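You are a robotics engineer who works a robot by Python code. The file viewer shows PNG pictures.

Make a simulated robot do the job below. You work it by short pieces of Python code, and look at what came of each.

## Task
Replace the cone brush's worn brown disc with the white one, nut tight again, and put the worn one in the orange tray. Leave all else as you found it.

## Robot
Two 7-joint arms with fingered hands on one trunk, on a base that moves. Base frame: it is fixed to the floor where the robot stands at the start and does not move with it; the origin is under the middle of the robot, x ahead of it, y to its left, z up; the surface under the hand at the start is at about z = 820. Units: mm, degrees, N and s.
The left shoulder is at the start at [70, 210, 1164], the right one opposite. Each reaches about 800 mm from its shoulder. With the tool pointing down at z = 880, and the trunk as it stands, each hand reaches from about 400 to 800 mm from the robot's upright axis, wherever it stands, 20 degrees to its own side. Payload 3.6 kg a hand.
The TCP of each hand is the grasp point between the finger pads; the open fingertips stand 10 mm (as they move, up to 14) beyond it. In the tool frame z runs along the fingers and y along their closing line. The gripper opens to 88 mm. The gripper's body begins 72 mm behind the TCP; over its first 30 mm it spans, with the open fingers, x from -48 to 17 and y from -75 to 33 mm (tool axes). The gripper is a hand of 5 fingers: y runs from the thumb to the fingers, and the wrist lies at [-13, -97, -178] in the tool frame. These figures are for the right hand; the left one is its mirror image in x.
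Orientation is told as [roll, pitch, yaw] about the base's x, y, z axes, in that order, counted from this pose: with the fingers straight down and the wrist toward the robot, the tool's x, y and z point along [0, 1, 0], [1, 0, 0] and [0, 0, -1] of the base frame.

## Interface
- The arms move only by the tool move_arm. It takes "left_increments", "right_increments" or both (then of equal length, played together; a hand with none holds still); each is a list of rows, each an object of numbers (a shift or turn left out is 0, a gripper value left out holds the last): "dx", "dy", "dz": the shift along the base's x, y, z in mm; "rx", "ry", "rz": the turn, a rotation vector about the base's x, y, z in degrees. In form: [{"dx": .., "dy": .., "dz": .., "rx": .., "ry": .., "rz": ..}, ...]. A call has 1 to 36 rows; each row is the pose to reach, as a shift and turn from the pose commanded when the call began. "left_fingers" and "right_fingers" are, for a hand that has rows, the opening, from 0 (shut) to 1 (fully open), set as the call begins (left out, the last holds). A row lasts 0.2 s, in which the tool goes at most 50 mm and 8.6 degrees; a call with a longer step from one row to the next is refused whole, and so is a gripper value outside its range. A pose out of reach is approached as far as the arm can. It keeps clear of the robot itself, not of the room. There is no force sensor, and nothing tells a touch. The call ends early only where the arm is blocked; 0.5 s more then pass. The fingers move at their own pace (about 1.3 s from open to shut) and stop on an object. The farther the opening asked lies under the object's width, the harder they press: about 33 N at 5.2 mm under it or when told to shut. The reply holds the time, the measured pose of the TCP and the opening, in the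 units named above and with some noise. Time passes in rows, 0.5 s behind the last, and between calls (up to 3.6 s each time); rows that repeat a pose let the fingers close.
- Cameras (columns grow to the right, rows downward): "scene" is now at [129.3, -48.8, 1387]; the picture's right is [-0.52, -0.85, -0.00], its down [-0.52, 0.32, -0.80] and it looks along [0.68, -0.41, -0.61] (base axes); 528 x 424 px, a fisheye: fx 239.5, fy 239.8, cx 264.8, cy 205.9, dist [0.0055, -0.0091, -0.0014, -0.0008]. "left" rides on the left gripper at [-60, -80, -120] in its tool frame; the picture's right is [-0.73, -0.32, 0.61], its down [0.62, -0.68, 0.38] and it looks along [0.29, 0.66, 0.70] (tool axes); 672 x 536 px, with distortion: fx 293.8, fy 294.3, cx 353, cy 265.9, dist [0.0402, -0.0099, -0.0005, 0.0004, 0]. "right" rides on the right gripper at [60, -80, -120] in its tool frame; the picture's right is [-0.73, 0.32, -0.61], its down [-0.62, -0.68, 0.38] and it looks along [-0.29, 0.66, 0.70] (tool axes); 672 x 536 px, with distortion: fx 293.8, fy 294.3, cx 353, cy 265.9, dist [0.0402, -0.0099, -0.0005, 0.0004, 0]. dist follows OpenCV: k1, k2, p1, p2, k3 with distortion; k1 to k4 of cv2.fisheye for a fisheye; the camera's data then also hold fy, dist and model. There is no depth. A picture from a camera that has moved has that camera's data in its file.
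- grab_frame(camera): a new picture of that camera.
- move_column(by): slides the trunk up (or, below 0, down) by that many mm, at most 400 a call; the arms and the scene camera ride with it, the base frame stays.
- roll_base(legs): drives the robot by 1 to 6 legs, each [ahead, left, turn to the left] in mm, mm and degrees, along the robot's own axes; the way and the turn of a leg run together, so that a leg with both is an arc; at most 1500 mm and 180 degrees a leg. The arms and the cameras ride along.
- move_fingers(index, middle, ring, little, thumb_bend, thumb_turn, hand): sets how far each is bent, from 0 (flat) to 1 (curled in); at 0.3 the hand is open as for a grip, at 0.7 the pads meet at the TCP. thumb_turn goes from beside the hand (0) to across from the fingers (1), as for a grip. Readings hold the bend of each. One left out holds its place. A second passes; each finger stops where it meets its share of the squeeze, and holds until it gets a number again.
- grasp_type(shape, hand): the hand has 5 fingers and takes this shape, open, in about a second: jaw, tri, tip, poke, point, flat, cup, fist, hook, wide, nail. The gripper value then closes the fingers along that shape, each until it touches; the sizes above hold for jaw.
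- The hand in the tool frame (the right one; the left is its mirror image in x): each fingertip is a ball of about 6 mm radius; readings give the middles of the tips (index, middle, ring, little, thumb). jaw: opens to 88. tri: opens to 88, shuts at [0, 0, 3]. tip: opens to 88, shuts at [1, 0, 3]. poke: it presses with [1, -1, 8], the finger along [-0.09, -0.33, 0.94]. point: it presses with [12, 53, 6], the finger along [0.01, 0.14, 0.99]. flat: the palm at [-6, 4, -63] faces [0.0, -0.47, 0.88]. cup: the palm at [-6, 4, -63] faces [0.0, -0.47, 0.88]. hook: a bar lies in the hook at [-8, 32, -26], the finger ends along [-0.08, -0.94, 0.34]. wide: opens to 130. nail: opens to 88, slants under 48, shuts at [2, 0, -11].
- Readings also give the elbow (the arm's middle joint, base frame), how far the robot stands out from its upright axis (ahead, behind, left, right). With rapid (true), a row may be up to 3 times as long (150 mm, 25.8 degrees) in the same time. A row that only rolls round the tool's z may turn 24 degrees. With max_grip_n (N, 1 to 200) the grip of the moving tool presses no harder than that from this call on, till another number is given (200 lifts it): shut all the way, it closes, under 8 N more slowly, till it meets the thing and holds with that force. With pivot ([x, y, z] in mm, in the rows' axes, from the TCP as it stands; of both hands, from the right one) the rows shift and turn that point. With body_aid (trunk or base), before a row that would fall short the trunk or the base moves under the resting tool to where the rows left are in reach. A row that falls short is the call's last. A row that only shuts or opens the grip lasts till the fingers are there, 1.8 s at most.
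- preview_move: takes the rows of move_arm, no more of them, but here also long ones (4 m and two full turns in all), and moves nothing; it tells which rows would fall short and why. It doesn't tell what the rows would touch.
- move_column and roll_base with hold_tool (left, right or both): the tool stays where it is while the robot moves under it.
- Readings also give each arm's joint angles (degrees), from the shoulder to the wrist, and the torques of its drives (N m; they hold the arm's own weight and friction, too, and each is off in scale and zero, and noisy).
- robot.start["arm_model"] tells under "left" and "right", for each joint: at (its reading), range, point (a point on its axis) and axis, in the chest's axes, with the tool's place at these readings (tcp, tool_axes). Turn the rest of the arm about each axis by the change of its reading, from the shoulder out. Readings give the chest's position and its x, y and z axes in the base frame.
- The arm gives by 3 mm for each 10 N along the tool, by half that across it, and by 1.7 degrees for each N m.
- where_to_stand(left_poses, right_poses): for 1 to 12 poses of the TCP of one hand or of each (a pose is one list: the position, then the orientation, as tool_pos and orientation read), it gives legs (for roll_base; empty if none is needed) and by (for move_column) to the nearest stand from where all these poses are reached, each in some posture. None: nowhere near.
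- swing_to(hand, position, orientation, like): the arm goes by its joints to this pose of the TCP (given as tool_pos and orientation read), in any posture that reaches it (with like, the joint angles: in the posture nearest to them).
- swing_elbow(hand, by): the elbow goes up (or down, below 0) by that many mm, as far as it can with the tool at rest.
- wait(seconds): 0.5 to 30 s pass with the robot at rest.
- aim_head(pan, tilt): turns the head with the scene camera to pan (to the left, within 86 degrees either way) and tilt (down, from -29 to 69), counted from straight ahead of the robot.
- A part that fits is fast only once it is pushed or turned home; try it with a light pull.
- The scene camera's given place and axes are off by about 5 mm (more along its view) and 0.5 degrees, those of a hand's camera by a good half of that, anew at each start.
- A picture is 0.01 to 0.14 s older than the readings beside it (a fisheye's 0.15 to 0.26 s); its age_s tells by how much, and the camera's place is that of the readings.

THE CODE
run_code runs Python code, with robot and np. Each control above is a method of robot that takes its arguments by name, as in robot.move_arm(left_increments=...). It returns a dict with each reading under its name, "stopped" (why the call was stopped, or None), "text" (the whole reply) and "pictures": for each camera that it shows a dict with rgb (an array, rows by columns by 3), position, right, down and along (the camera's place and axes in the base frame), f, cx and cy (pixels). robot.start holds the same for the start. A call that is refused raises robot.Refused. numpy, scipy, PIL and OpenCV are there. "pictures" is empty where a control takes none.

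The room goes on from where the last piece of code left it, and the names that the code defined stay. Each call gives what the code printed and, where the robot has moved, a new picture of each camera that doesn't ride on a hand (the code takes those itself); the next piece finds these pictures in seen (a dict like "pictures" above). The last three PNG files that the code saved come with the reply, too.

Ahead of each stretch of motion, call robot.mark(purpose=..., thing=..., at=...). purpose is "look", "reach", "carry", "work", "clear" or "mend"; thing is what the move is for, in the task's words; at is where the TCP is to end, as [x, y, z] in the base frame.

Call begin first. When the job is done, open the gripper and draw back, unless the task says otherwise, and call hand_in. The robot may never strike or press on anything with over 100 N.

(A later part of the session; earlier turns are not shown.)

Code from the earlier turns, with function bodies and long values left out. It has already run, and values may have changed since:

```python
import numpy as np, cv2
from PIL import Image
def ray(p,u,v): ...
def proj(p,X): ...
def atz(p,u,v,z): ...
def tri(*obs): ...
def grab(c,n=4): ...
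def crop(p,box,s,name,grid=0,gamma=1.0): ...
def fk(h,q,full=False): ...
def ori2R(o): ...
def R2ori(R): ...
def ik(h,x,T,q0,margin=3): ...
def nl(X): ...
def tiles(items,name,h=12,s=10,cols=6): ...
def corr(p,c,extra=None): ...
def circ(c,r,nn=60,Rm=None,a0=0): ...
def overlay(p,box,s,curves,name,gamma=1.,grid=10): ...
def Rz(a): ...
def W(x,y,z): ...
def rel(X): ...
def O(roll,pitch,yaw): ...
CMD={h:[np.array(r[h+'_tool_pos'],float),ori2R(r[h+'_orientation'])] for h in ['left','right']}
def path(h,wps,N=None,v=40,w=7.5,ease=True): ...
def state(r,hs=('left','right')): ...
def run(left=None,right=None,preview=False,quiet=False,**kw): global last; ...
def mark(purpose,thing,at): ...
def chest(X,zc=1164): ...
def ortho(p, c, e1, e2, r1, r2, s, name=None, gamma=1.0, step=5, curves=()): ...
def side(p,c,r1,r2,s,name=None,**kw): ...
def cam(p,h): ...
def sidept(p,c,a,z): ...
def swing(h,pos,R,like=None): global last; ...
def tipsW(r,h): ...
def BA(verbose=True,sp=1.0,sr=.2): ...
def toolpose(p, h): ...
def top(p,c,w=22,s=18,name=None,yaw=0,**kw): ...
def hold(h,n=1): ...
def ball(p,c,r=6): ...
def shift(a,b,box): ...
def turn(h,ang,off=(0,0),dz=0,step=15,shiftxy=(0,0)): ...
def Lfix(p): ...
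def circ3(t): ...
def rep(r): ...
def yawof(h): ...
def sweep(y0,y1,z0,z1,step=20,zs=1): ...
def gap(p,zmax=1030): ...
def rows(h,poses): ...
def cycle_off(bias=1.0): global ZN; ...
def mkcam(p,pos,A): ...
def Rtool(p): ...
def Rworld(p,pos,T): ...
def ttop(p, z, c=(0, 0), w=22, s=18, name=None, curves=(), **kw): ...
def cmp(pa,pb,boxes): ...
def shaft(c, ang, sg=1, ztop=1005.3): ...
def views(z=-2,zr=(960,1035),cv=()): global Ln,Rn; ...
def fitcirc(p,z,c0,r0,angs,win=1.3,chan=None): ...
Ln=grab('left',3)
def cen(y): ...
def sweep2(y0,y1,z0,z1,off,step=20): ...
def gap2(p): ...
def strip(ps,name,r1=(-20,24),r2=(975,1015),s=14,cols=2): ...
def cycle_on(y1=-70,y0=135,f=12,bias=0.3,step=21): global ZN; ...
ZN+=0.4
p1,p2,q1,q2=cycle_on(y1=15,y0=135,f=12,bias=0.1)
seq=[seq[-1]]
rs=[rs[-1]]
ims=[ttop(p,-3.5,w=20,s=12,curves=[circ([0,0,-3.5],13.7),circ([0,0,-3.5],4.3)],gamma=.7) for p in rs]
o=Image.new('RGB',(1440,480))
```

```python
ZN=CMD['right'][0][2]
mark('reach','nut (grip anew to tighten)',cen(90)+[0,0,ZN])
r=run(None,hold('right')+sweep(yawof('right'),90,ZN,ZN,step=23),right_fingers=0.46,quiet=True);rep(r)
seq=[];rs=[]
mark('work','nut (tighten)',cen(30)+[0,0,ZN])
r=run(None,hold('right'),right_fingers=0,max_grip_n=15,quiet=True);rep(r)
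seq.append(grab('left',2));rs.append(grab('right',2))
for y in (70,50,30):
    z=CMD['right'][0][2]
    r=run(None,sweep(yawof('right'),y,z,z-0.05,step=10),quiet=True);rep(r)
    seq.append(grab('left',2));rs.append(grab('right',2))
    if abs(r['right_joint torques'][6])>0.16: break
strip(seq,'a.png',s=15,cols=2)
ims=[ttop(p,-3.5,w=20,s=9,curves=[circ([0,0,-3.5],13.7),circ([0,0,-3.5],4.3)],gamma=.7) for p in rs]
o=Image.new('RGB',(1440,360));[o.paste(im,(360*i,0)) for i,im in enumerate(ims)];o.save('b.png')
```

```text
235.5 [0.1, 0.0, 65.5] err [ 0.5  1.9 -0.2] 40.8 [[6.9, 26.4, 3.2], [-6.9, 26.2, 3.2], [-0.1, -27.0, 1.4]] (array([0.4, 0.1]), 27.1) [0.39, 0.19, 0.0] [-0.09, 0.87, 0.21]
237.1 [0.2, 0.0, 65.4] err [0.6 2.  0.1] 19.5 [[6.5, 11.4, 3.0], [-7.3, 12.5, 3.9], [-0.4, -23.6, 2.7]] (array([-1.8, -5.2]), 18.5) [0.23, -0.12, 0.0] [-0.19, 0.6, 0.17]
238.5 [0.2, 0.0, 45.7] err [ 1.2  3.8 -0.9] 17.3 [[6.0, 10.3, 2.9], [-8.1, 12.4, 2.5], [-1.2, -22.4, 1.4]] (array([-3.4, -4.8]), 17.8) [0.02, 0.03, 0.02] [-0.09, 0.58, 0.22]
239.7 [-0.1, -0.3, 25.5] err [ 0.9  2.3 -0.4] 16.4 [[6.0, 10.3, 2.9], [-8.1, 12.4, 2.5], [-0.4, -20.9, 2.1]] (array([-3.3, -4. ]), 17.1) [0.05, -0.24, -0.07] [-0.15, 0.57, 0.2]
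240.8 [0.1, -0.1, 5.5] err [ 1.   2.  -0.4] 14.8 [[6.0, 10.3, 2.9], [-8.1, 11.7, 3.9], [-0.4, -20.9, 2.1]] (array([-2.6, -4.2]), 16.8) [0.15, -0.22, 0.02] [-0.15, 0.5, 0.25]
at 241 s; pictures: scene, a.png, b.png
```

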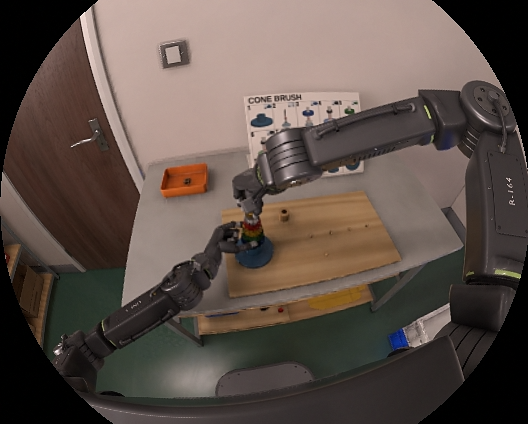

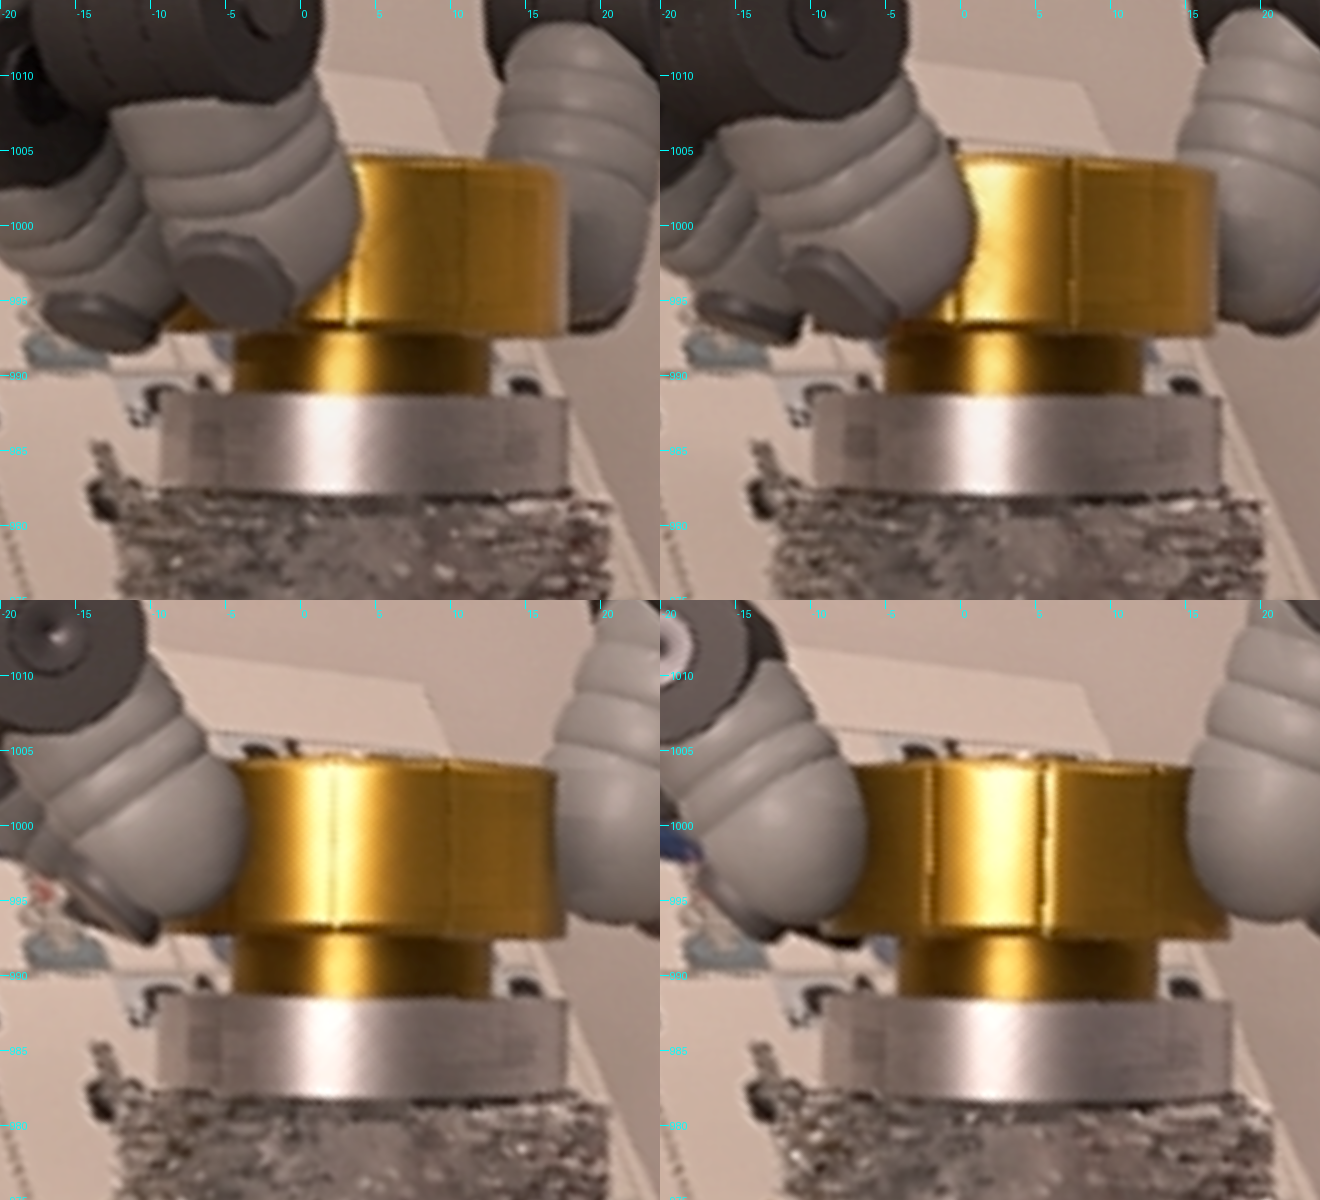

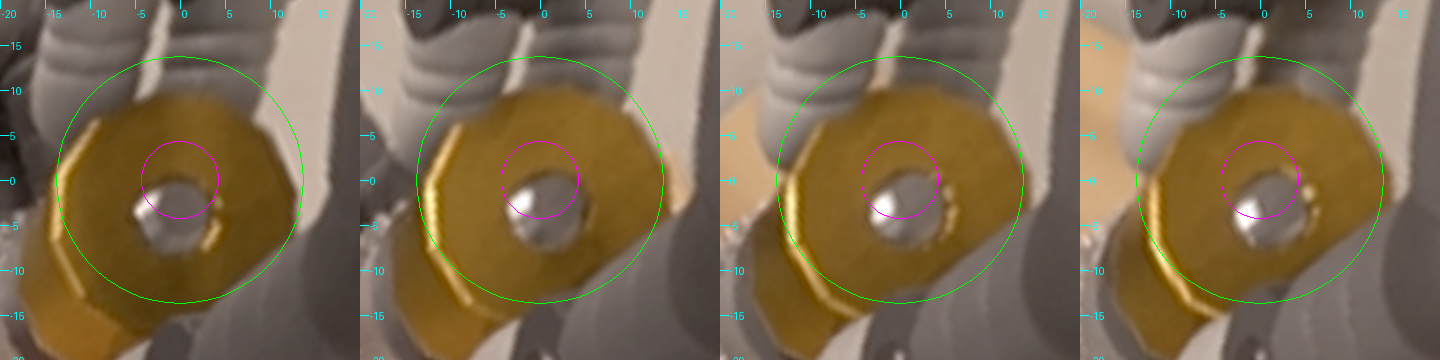

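```python
pr,Rr=CMD['right'];dlt=-3.0*Rr[:,1]-0.8*Rr[:,0];print(dlt)
seq=[seq[-1]];rs=[rs[-1]]
def step_on(y,sh=(0,0),dz=-0.05):
    global seq,rs
    p0=CMD['right'][0];y0=yawof('right');ps=sweep(y0,y,p0[2],p0[2]+dz,step=10)
    off0=p0-cen(y0);off0[2]=0
    ps=[(p+off0+np.array([sh[0],sh[1],0])*(i+1)/len(ps),R) for i,(p,R) in enumerate(ps)]
    mark('work','nut (tighten)',ps[-1][0])
    r=run(None,ps,quiet=True);rep(r)
    seq.append(grab('left',2));rs.append(grab('right',2));return r
def show():
    strip(seq,'a.png',s=15,cols=2)
    ims=[ttop(p,-3.0,w=20,s=9,curves=[circ([0,0,-3.0],13.7),circ([0,0,-3.0],4.3)],gamma=.7) for p in rs]
    o=Image.new('RGB',(360*len(ims),360));[o.paste(im,(360*i,0)) for i,im in enumerate(ims)];o.save('b.png')
step_on(10,dlt[:2]);r=step_on(-10)
show()
```

```text
[-2.90951199 -1.08385422 -0.        ]
242.0 [-0.1, -0.1, -14.2] err [ 3.5  2.8 -1.5] 14.5 [[7.1, 10.3, 4.0], [-8.1, 11.7, 3.9], [0.0, -20.2, 1.5]] (array([-1.9, -3.7]), 16.6) [0.66, -0.12, 0.0] [-0.15, 0.24, 0.28]
243.1 [-0.1, -0.3, -34.3] err [ 2.5  1.9 -0.7] 14.5 [[9.4, 9.4, 3.3], [-8.1, 11.7, 3.9], [0.0, -20.2, 1.5]] (array([-1.2, -3.5]), 16.7) [0.79, -0.02, -0.04] [-0.17, 0.34, 0.36]
at 243 s; pictures: scene, a.png, b.png
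```

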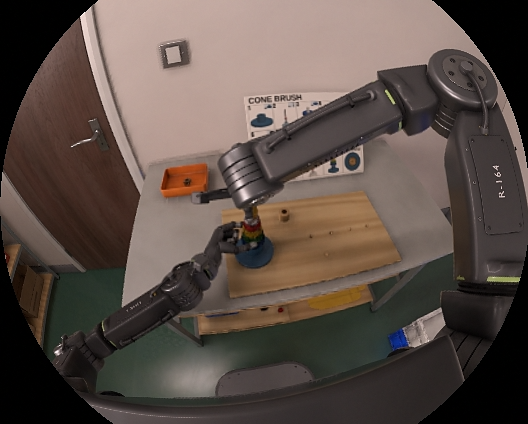

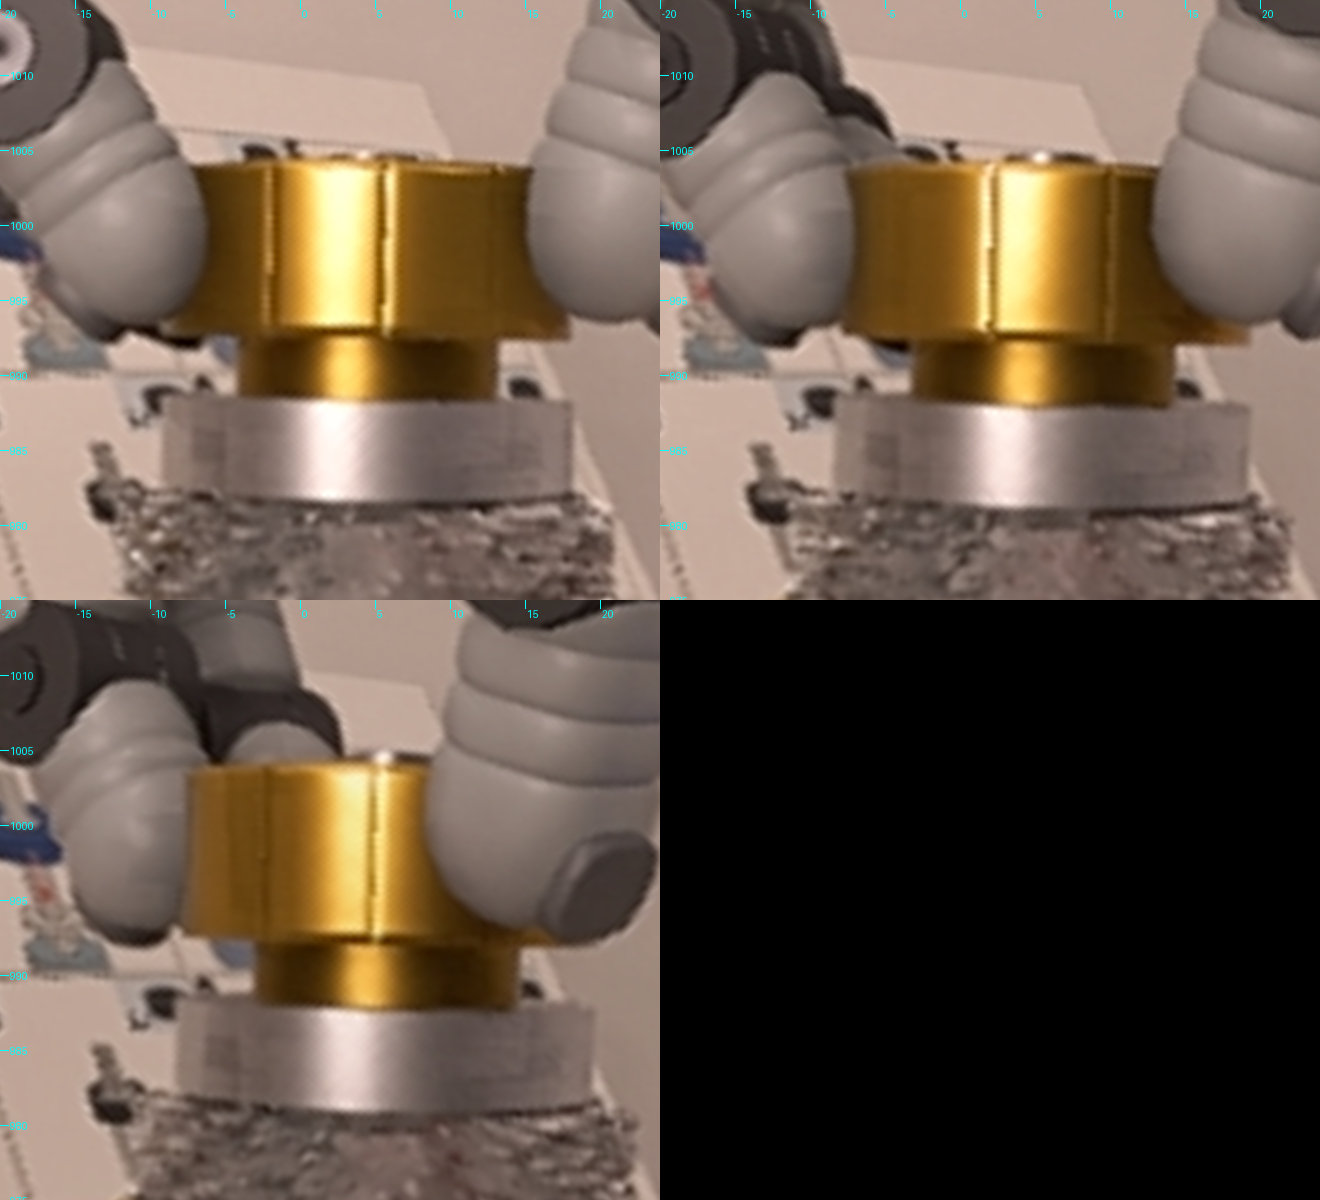

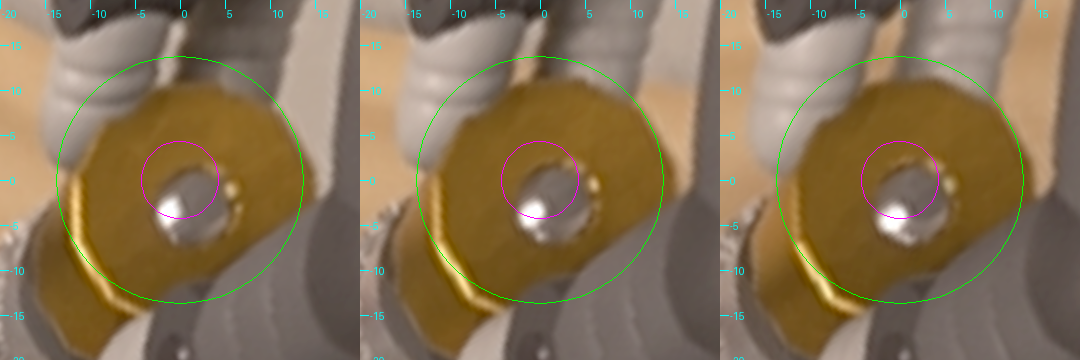

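```python
import inspect
views(-3.0)
show()
Image.fromarray(Ln['rgb']).save('l.png')
print(len(seq),len(rs))
```

```text
3 3
at 243 s; pictures: a.png, b.png, l.png
```

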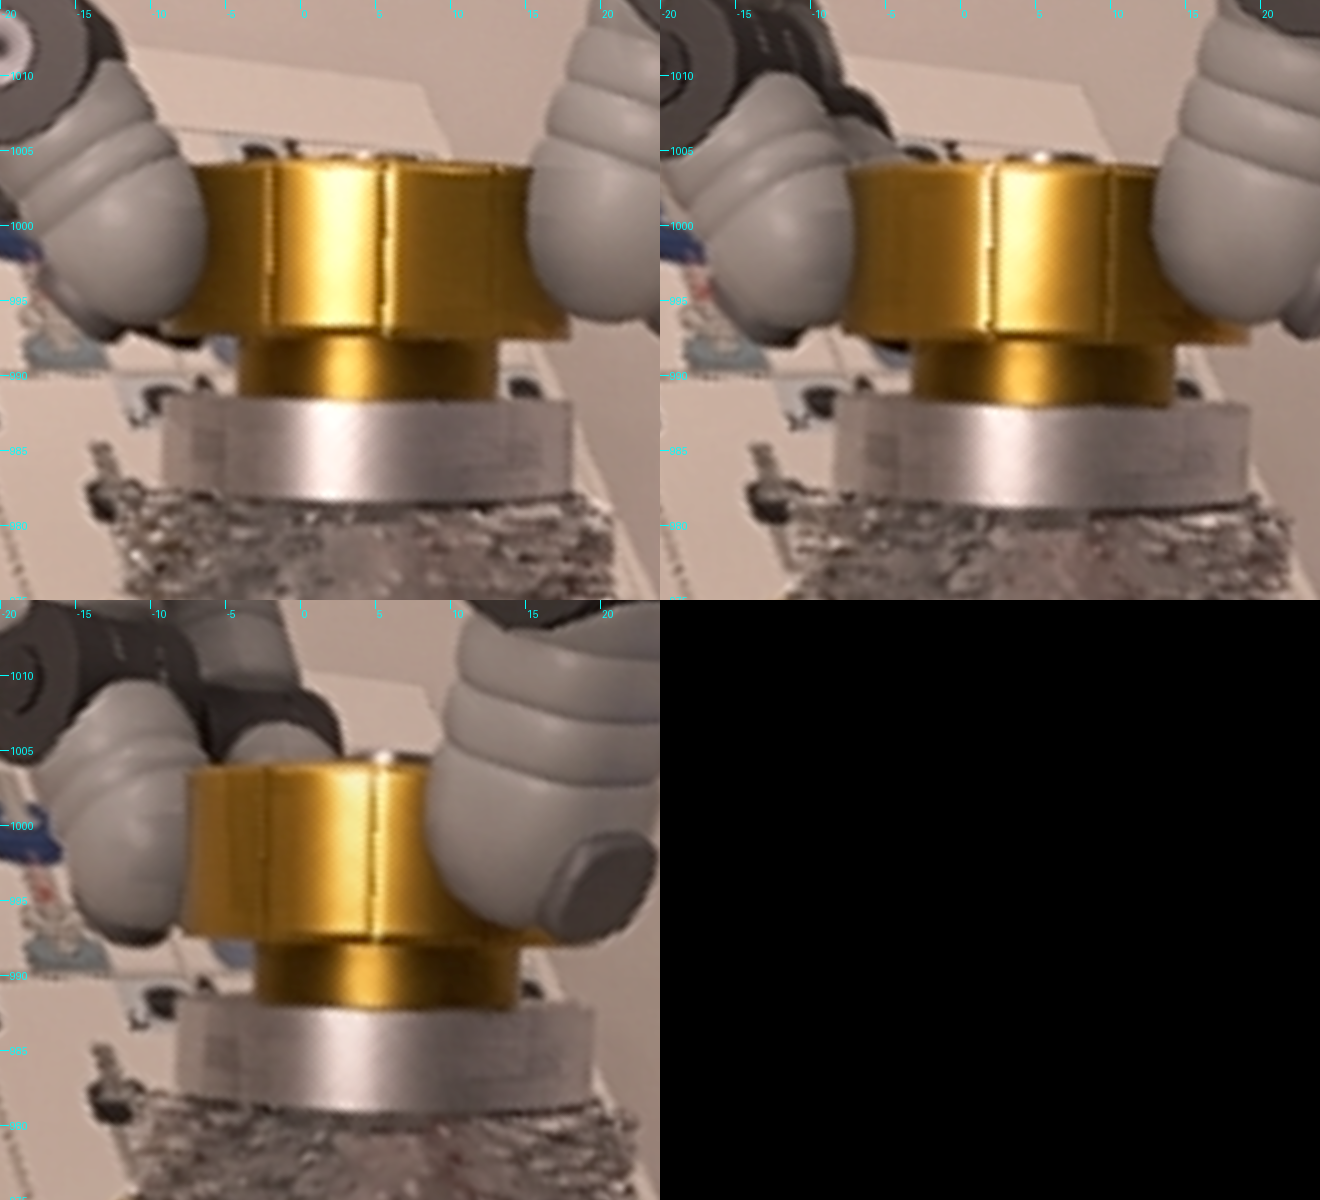

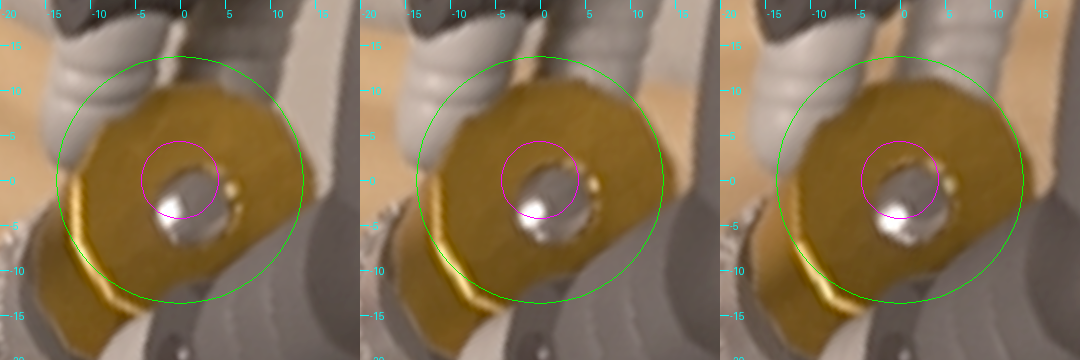

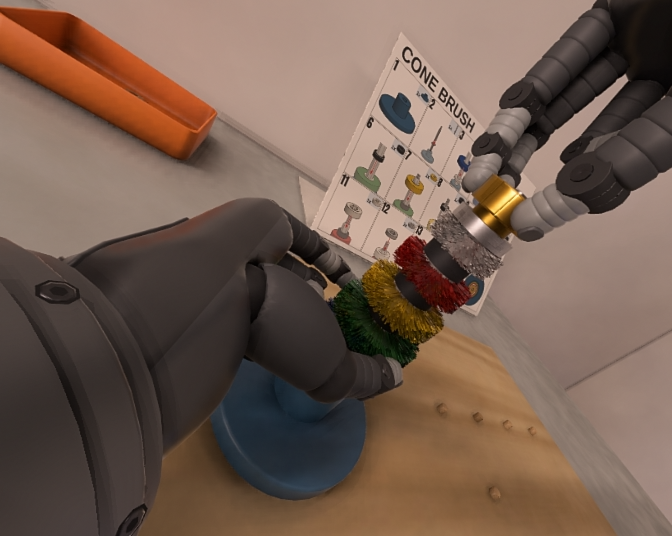

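```python
seq=seq[-1:];rs=rs[-1:]
r=step_on(-35,sh=(2.4,0.8),dz=-0.08)
show()
```

```text
244.2 [0.1, -0.4, -59.5] err [ 1.4  1.3 -1.1] 14.5 [[9.4, 9.4, 3.3], [-7.3, 13.3, 4.0], [-2.3, -19.8, 2.4]] (array([-2.3, -2.9]), 16.9) [0.63, 0.37, 0.03] [-0.2, 0.46, 0.3]
at 244 s; pictures: scene, a.png, b.png
```

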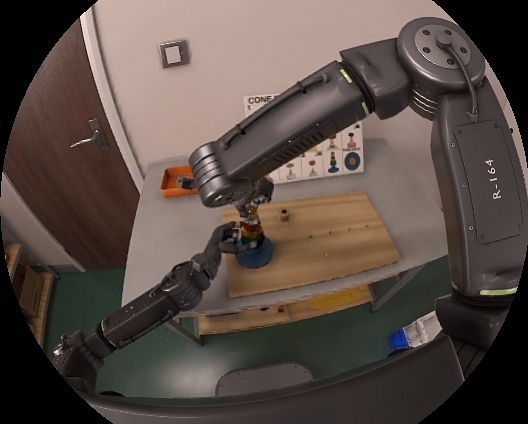

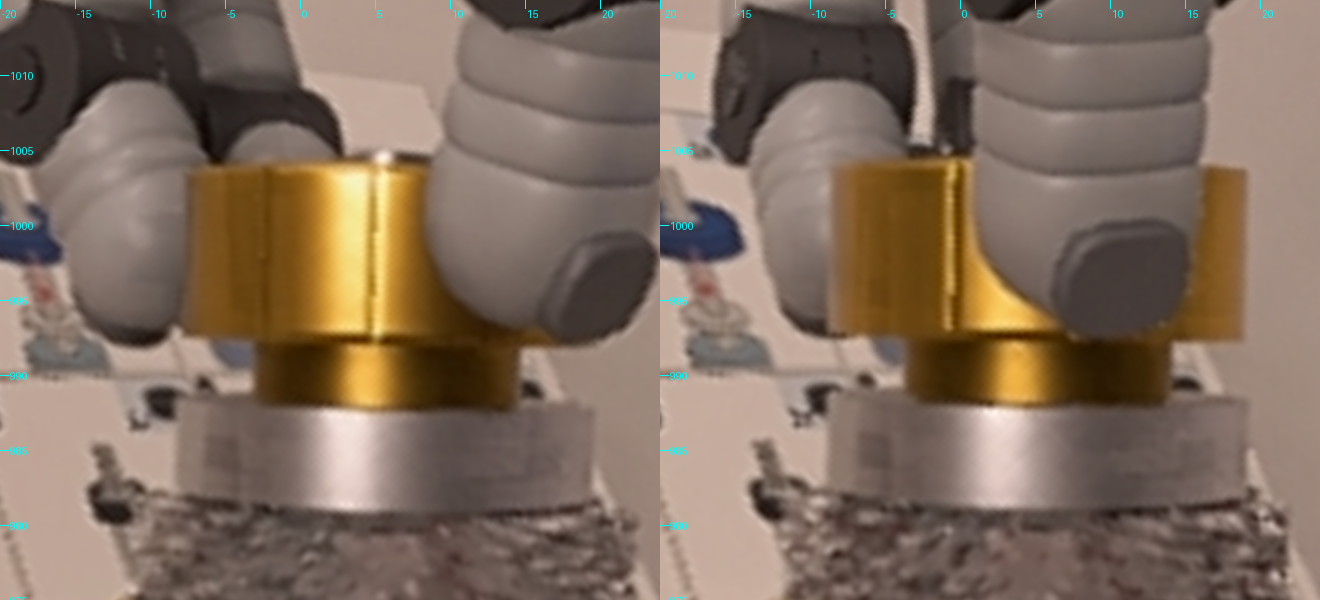

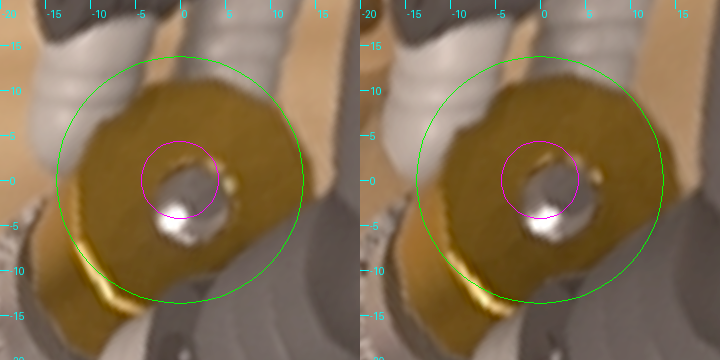

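```python
seq=seq[-1:];rs=rs[-1:]
r=step_on(-65,sh=(1.0,0.0),dz=-0.08)
show()
```

```text
245.7 [0.1, -0.5, -89.4] err [ 0.6  1.5 -1.1] 14.5 [[7.1, 8.8, 2.7], [-6.9, 13.2, 3.4], [1.2, -20.6, 1.8]] (array([-4.7, -4.1]), 17.5) [0.69, 0.49, -0.04] [-0.16, 1.17, 0.39]
at 246 s; pictures: scene, a.png, b.png
```

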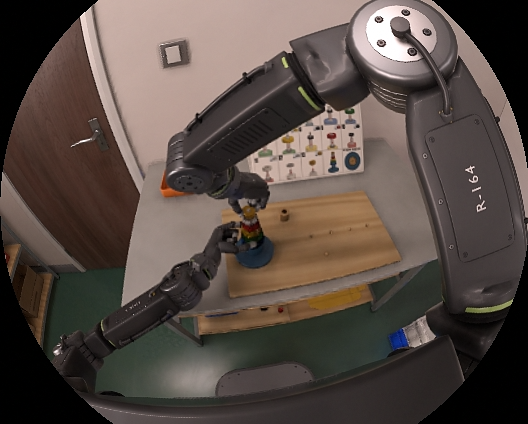

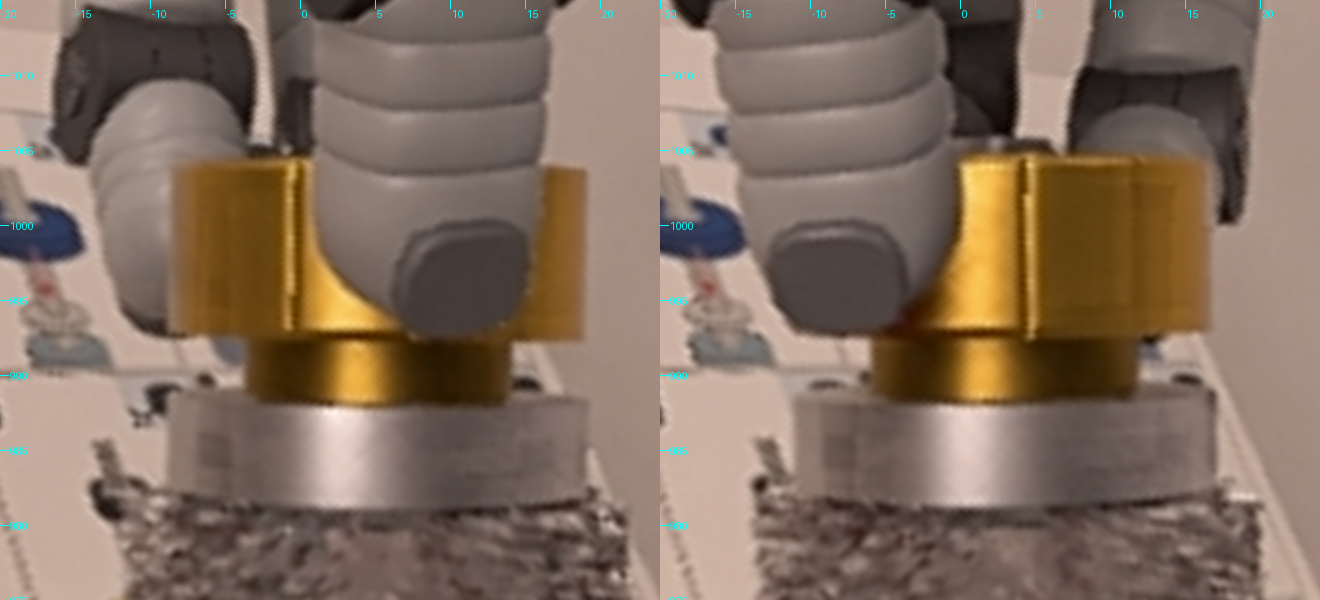

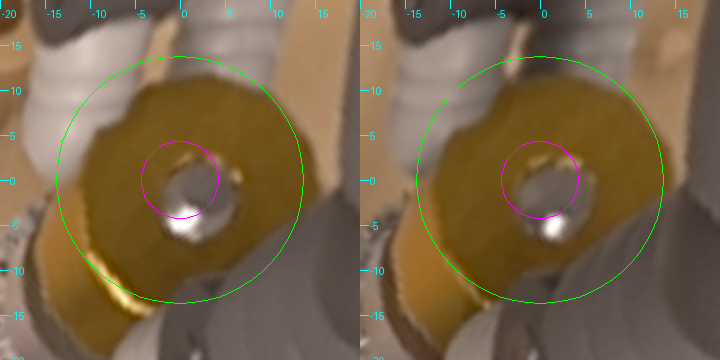

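```python
from scipy import ndimage as ndi
cur=grab('right',10)
def tex(p,z=-3.0,c=(-1.5,-2.5),w=16,s=16):
    im=np.array(ttop(p,z,c=c,w=w,s=s)).astype(float)
    g=im[...,0]*.6+im[...,1]*.4
    hp=ndi.gaussian_filter(g,3)-ndi.gaussian_filter(g,22)
    return np.clip(128+hp*28,0,255).astype(np.uint8)
o=np.hstack([tex(rs[0]),tex(rs[1]),tex(cur)])
Image.fromarray(o).save('t.png')
```

```text
at 246 s; pictures: t.png
```

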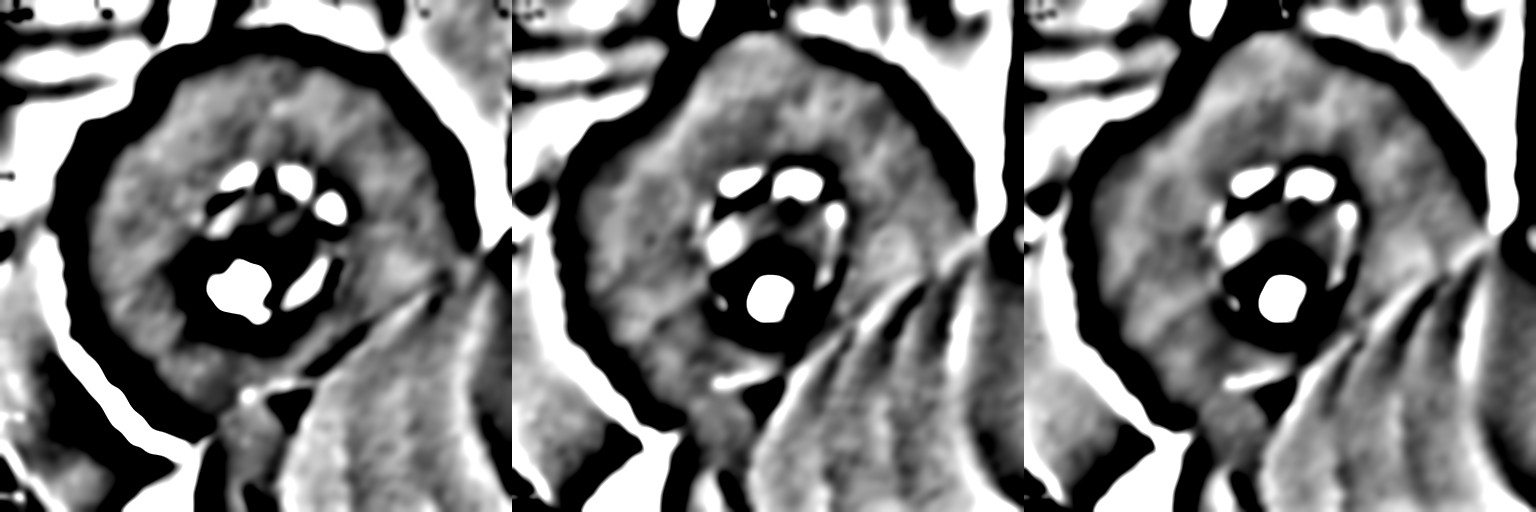

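```python
ZN=1002.5
y0=70
mark('reach','nut (grip anew for the next stroke)',cen(y0)+[0,0,ZN])
p0,R0_=CMD['right'];ps=sweep(yawof('right'),y0,p0[2],ZN,step=23)
r=run(None,hold('right')+ps,right_fingers=0.46,quiet=True);rep(r)
print(r['left_tool_pos'],r['left_orientation'],r['left_opening'],r['left_fingertips'])
views(-3.0)
```

```text
248.9 [-0.4, -0.4, 45.7] err [ 2.   2.1 -1.3] 40.8 [[8.4, 25.7, 3.9], [-6.9, 26.6, 2.2], [-0.3, -27.1, 2.2]] (array([-0.8,  0.1]), 27.2) [0.19, 0.35, -0.02] [-0.31, 1.08, 0.25]
[605.0, -323.2, 915.6] [-79.8, -0.1, -14.5] 37.3 [[-0.2, 27.9, 2.8], [6.9, -2.4, -49.1], [20.3, -4.6, -54.9], [31.3, -5.1, -59.4], [0.1, -27.9, 2.1]]
at 249 s; pictures: scene, v.png
```

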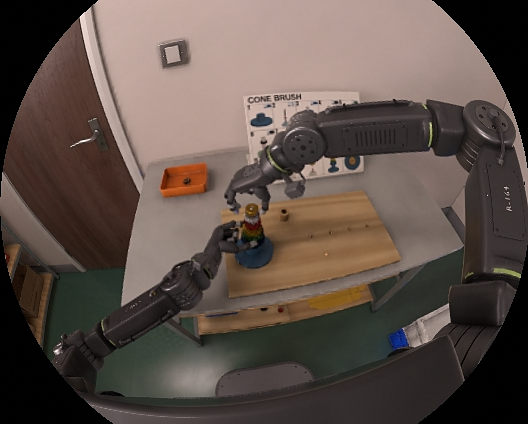

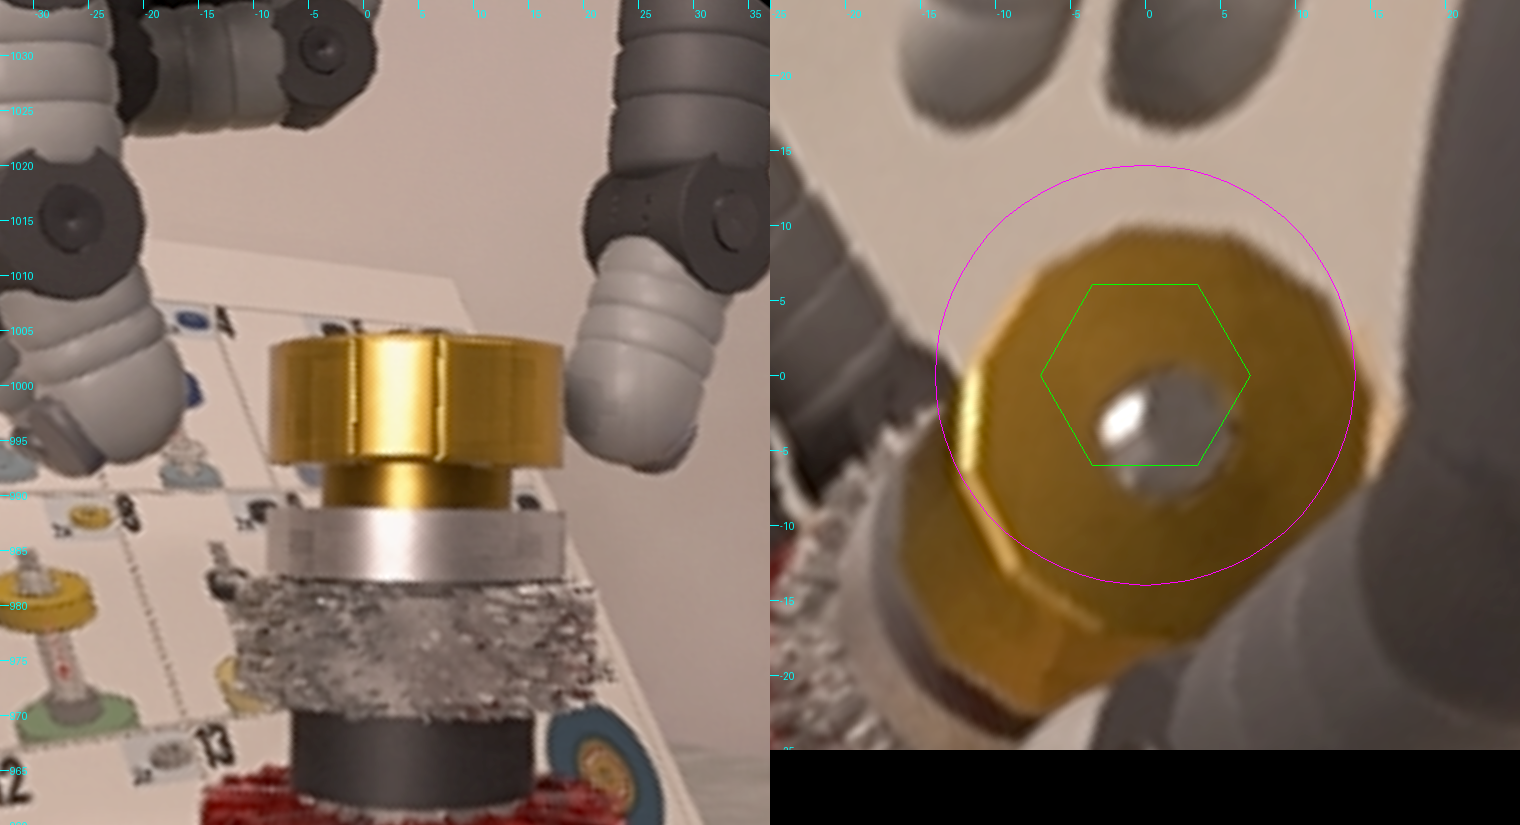

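```python
seq=[Ln];rs=[]
p0,R0_=CMD['right'];p1=p0+[-1.5,-3.3,0]
mark('work','nut (tighten)',p1)
r=run(None,[(p1,R0_)]*2,right_fingers=0,max_grip_n=20,quiet=True);rep(r)
seq.append(grab('left',3));rs.append(grab('right',6))
r=step_on(30,sh=(0.5,1.0),dz=-0.1)
show()
```

```text
249.9 [-0.1, 0.0, 45.6] err [ 0.9  1.5 -3.2] 19.3 [[8.6, 14.5, 4.4], [-6.9, 15.9, 4.1], [-0.1, -19.9, 2.9]] (array([-0.7, -1.5]), 18.4) [0.14, 0.16, 0.03] [-0.22, 0.76, 0.29]
251.5 [0.2, -0.3, 5.5] err [ 2.  -0.  -1.3] 13.8 [[7.6, 10.6, 4.5], [-7.2, 15.1, 4.3], [-2.9, -17.0, 1.7]] (array([-4. , -0.8]), 16.2) [-0.35, 0.02, 0.06] [-0.22, 1.1, 0.27]
at 251 s; pictures: scene, a.png, b.png
```

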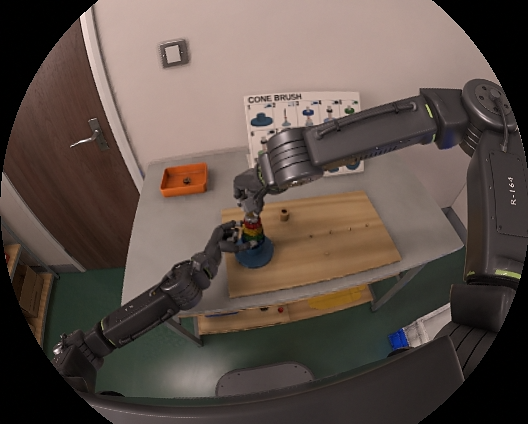

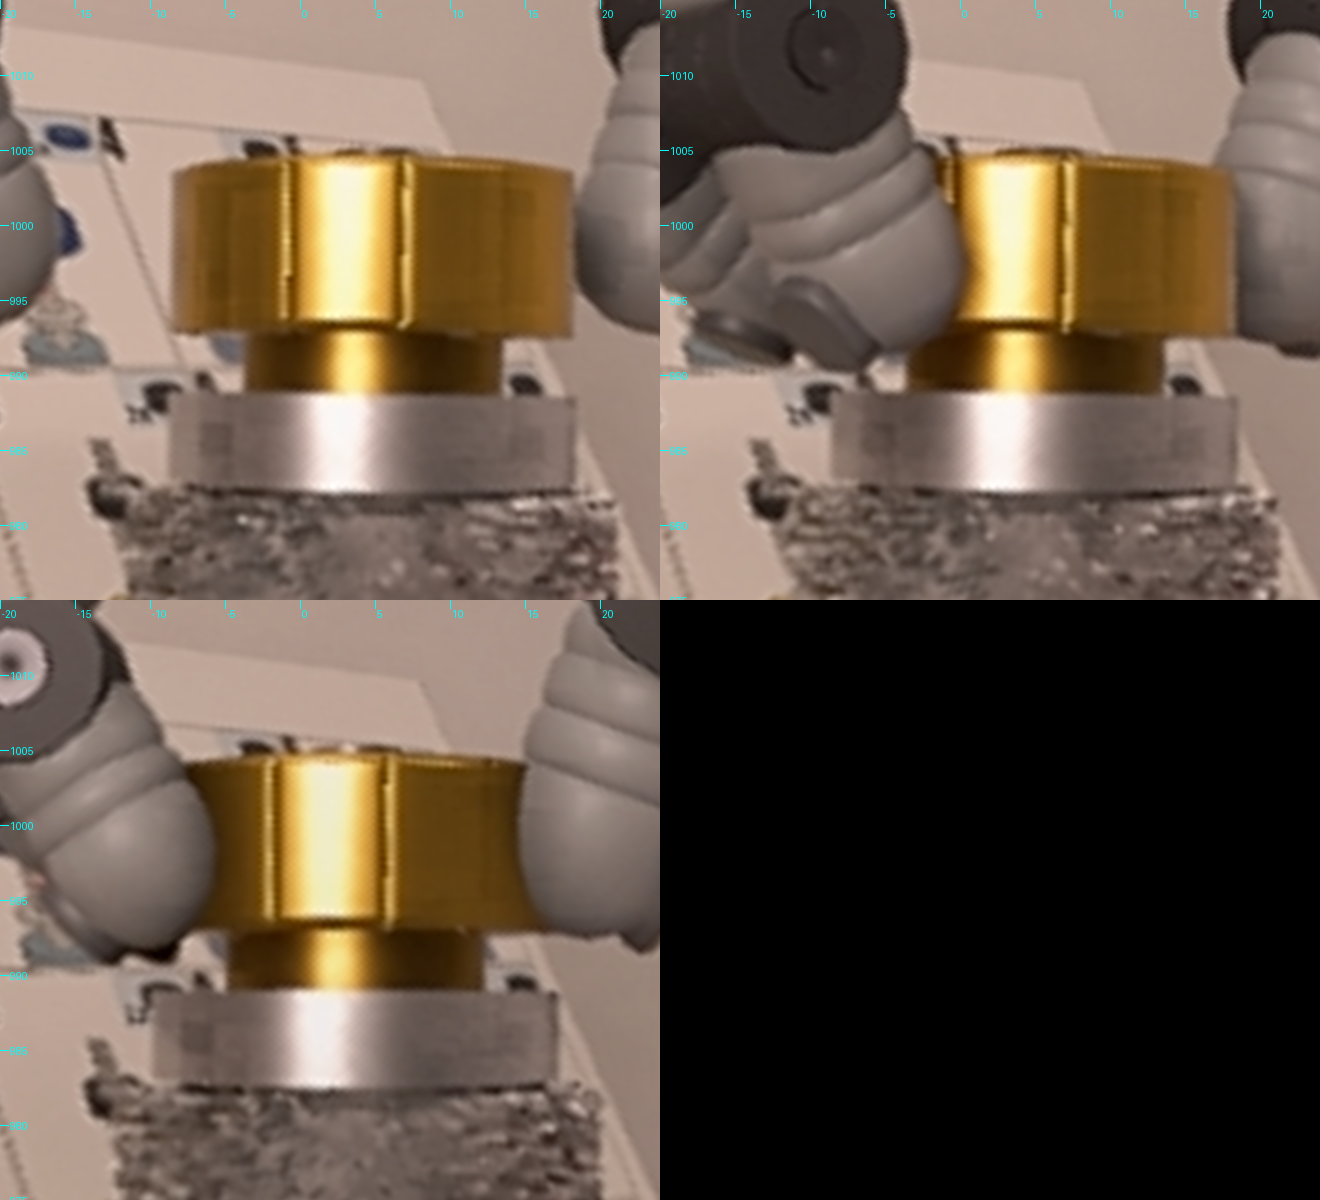

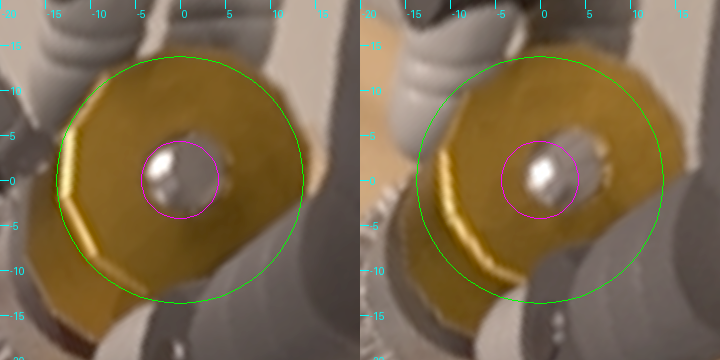

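```python
cur=grab('right',14);curL=grab('left',8)
A=tex(rs[0],c=(-0.5,1));B=tex(cur,c=(-3,1.3))
A0=np.array(ttop(rs[0],-3,c=(-0.5,1),w=16,s=16));B0=np.array(ttop(cur,-3,c=(-3,1.3),w=16,s=16))
Image.fromarray(np.vstack([np.hstack([A,B])[...,None].repeat(3,2),np.hstack([A0,B0])])).save('t.png')
```

```text
at 251 s; pictures: t.png
```

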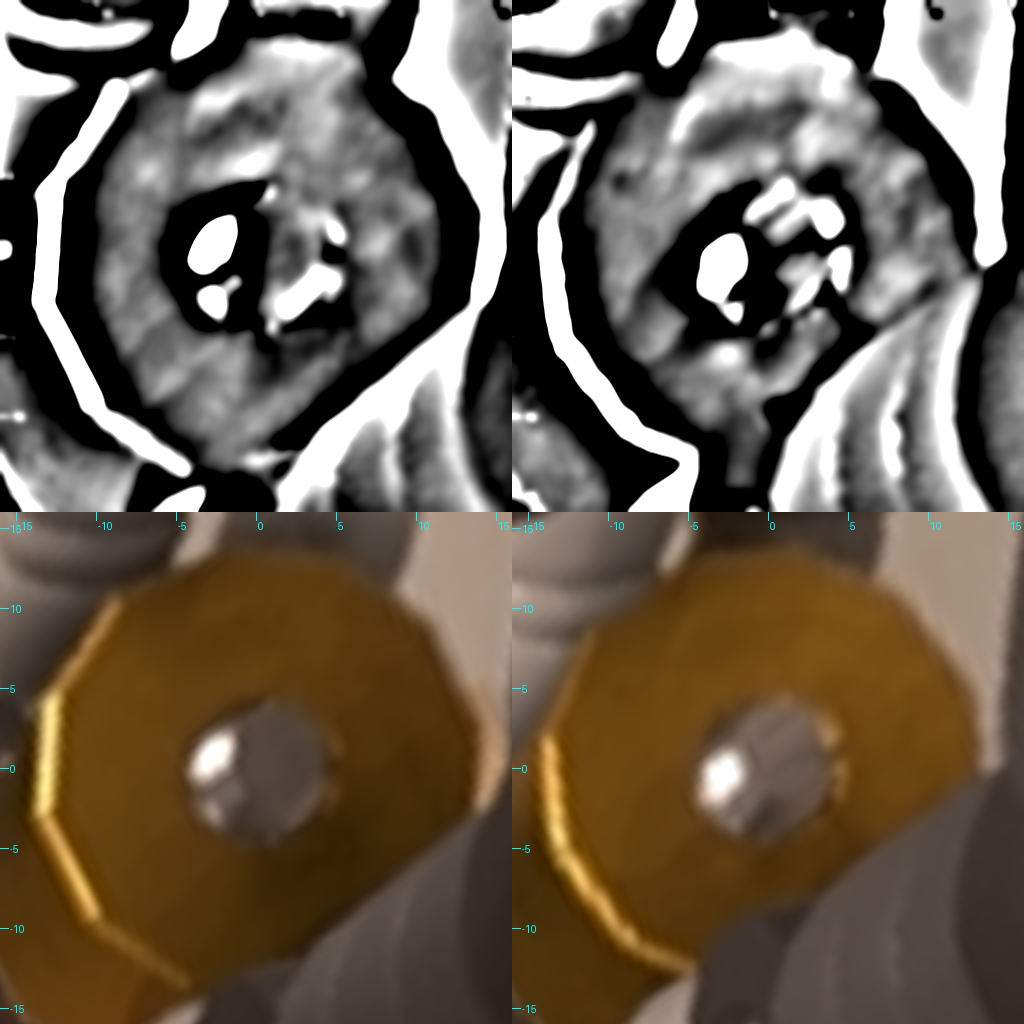

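```python
seq=[curL];rs=[cur]
r=step_on(15,sh=(0,0),dz=0)
show()
```

```text
252.7 [0.0, 0.1, -9.1] err [ 2.   0.  -1.7] 14.3 [[8.9, 11.2, 3.9], [-6.0, 15.2, 2.5], [-0.5, -17.8, 2.3]] (array([-2.4, -1.2]), 16.7) [-0.34, -0.05, 0.09] [-0.22, 0.88, 0.3]
at 253 s; pictures: scene, a.png, b.png
```

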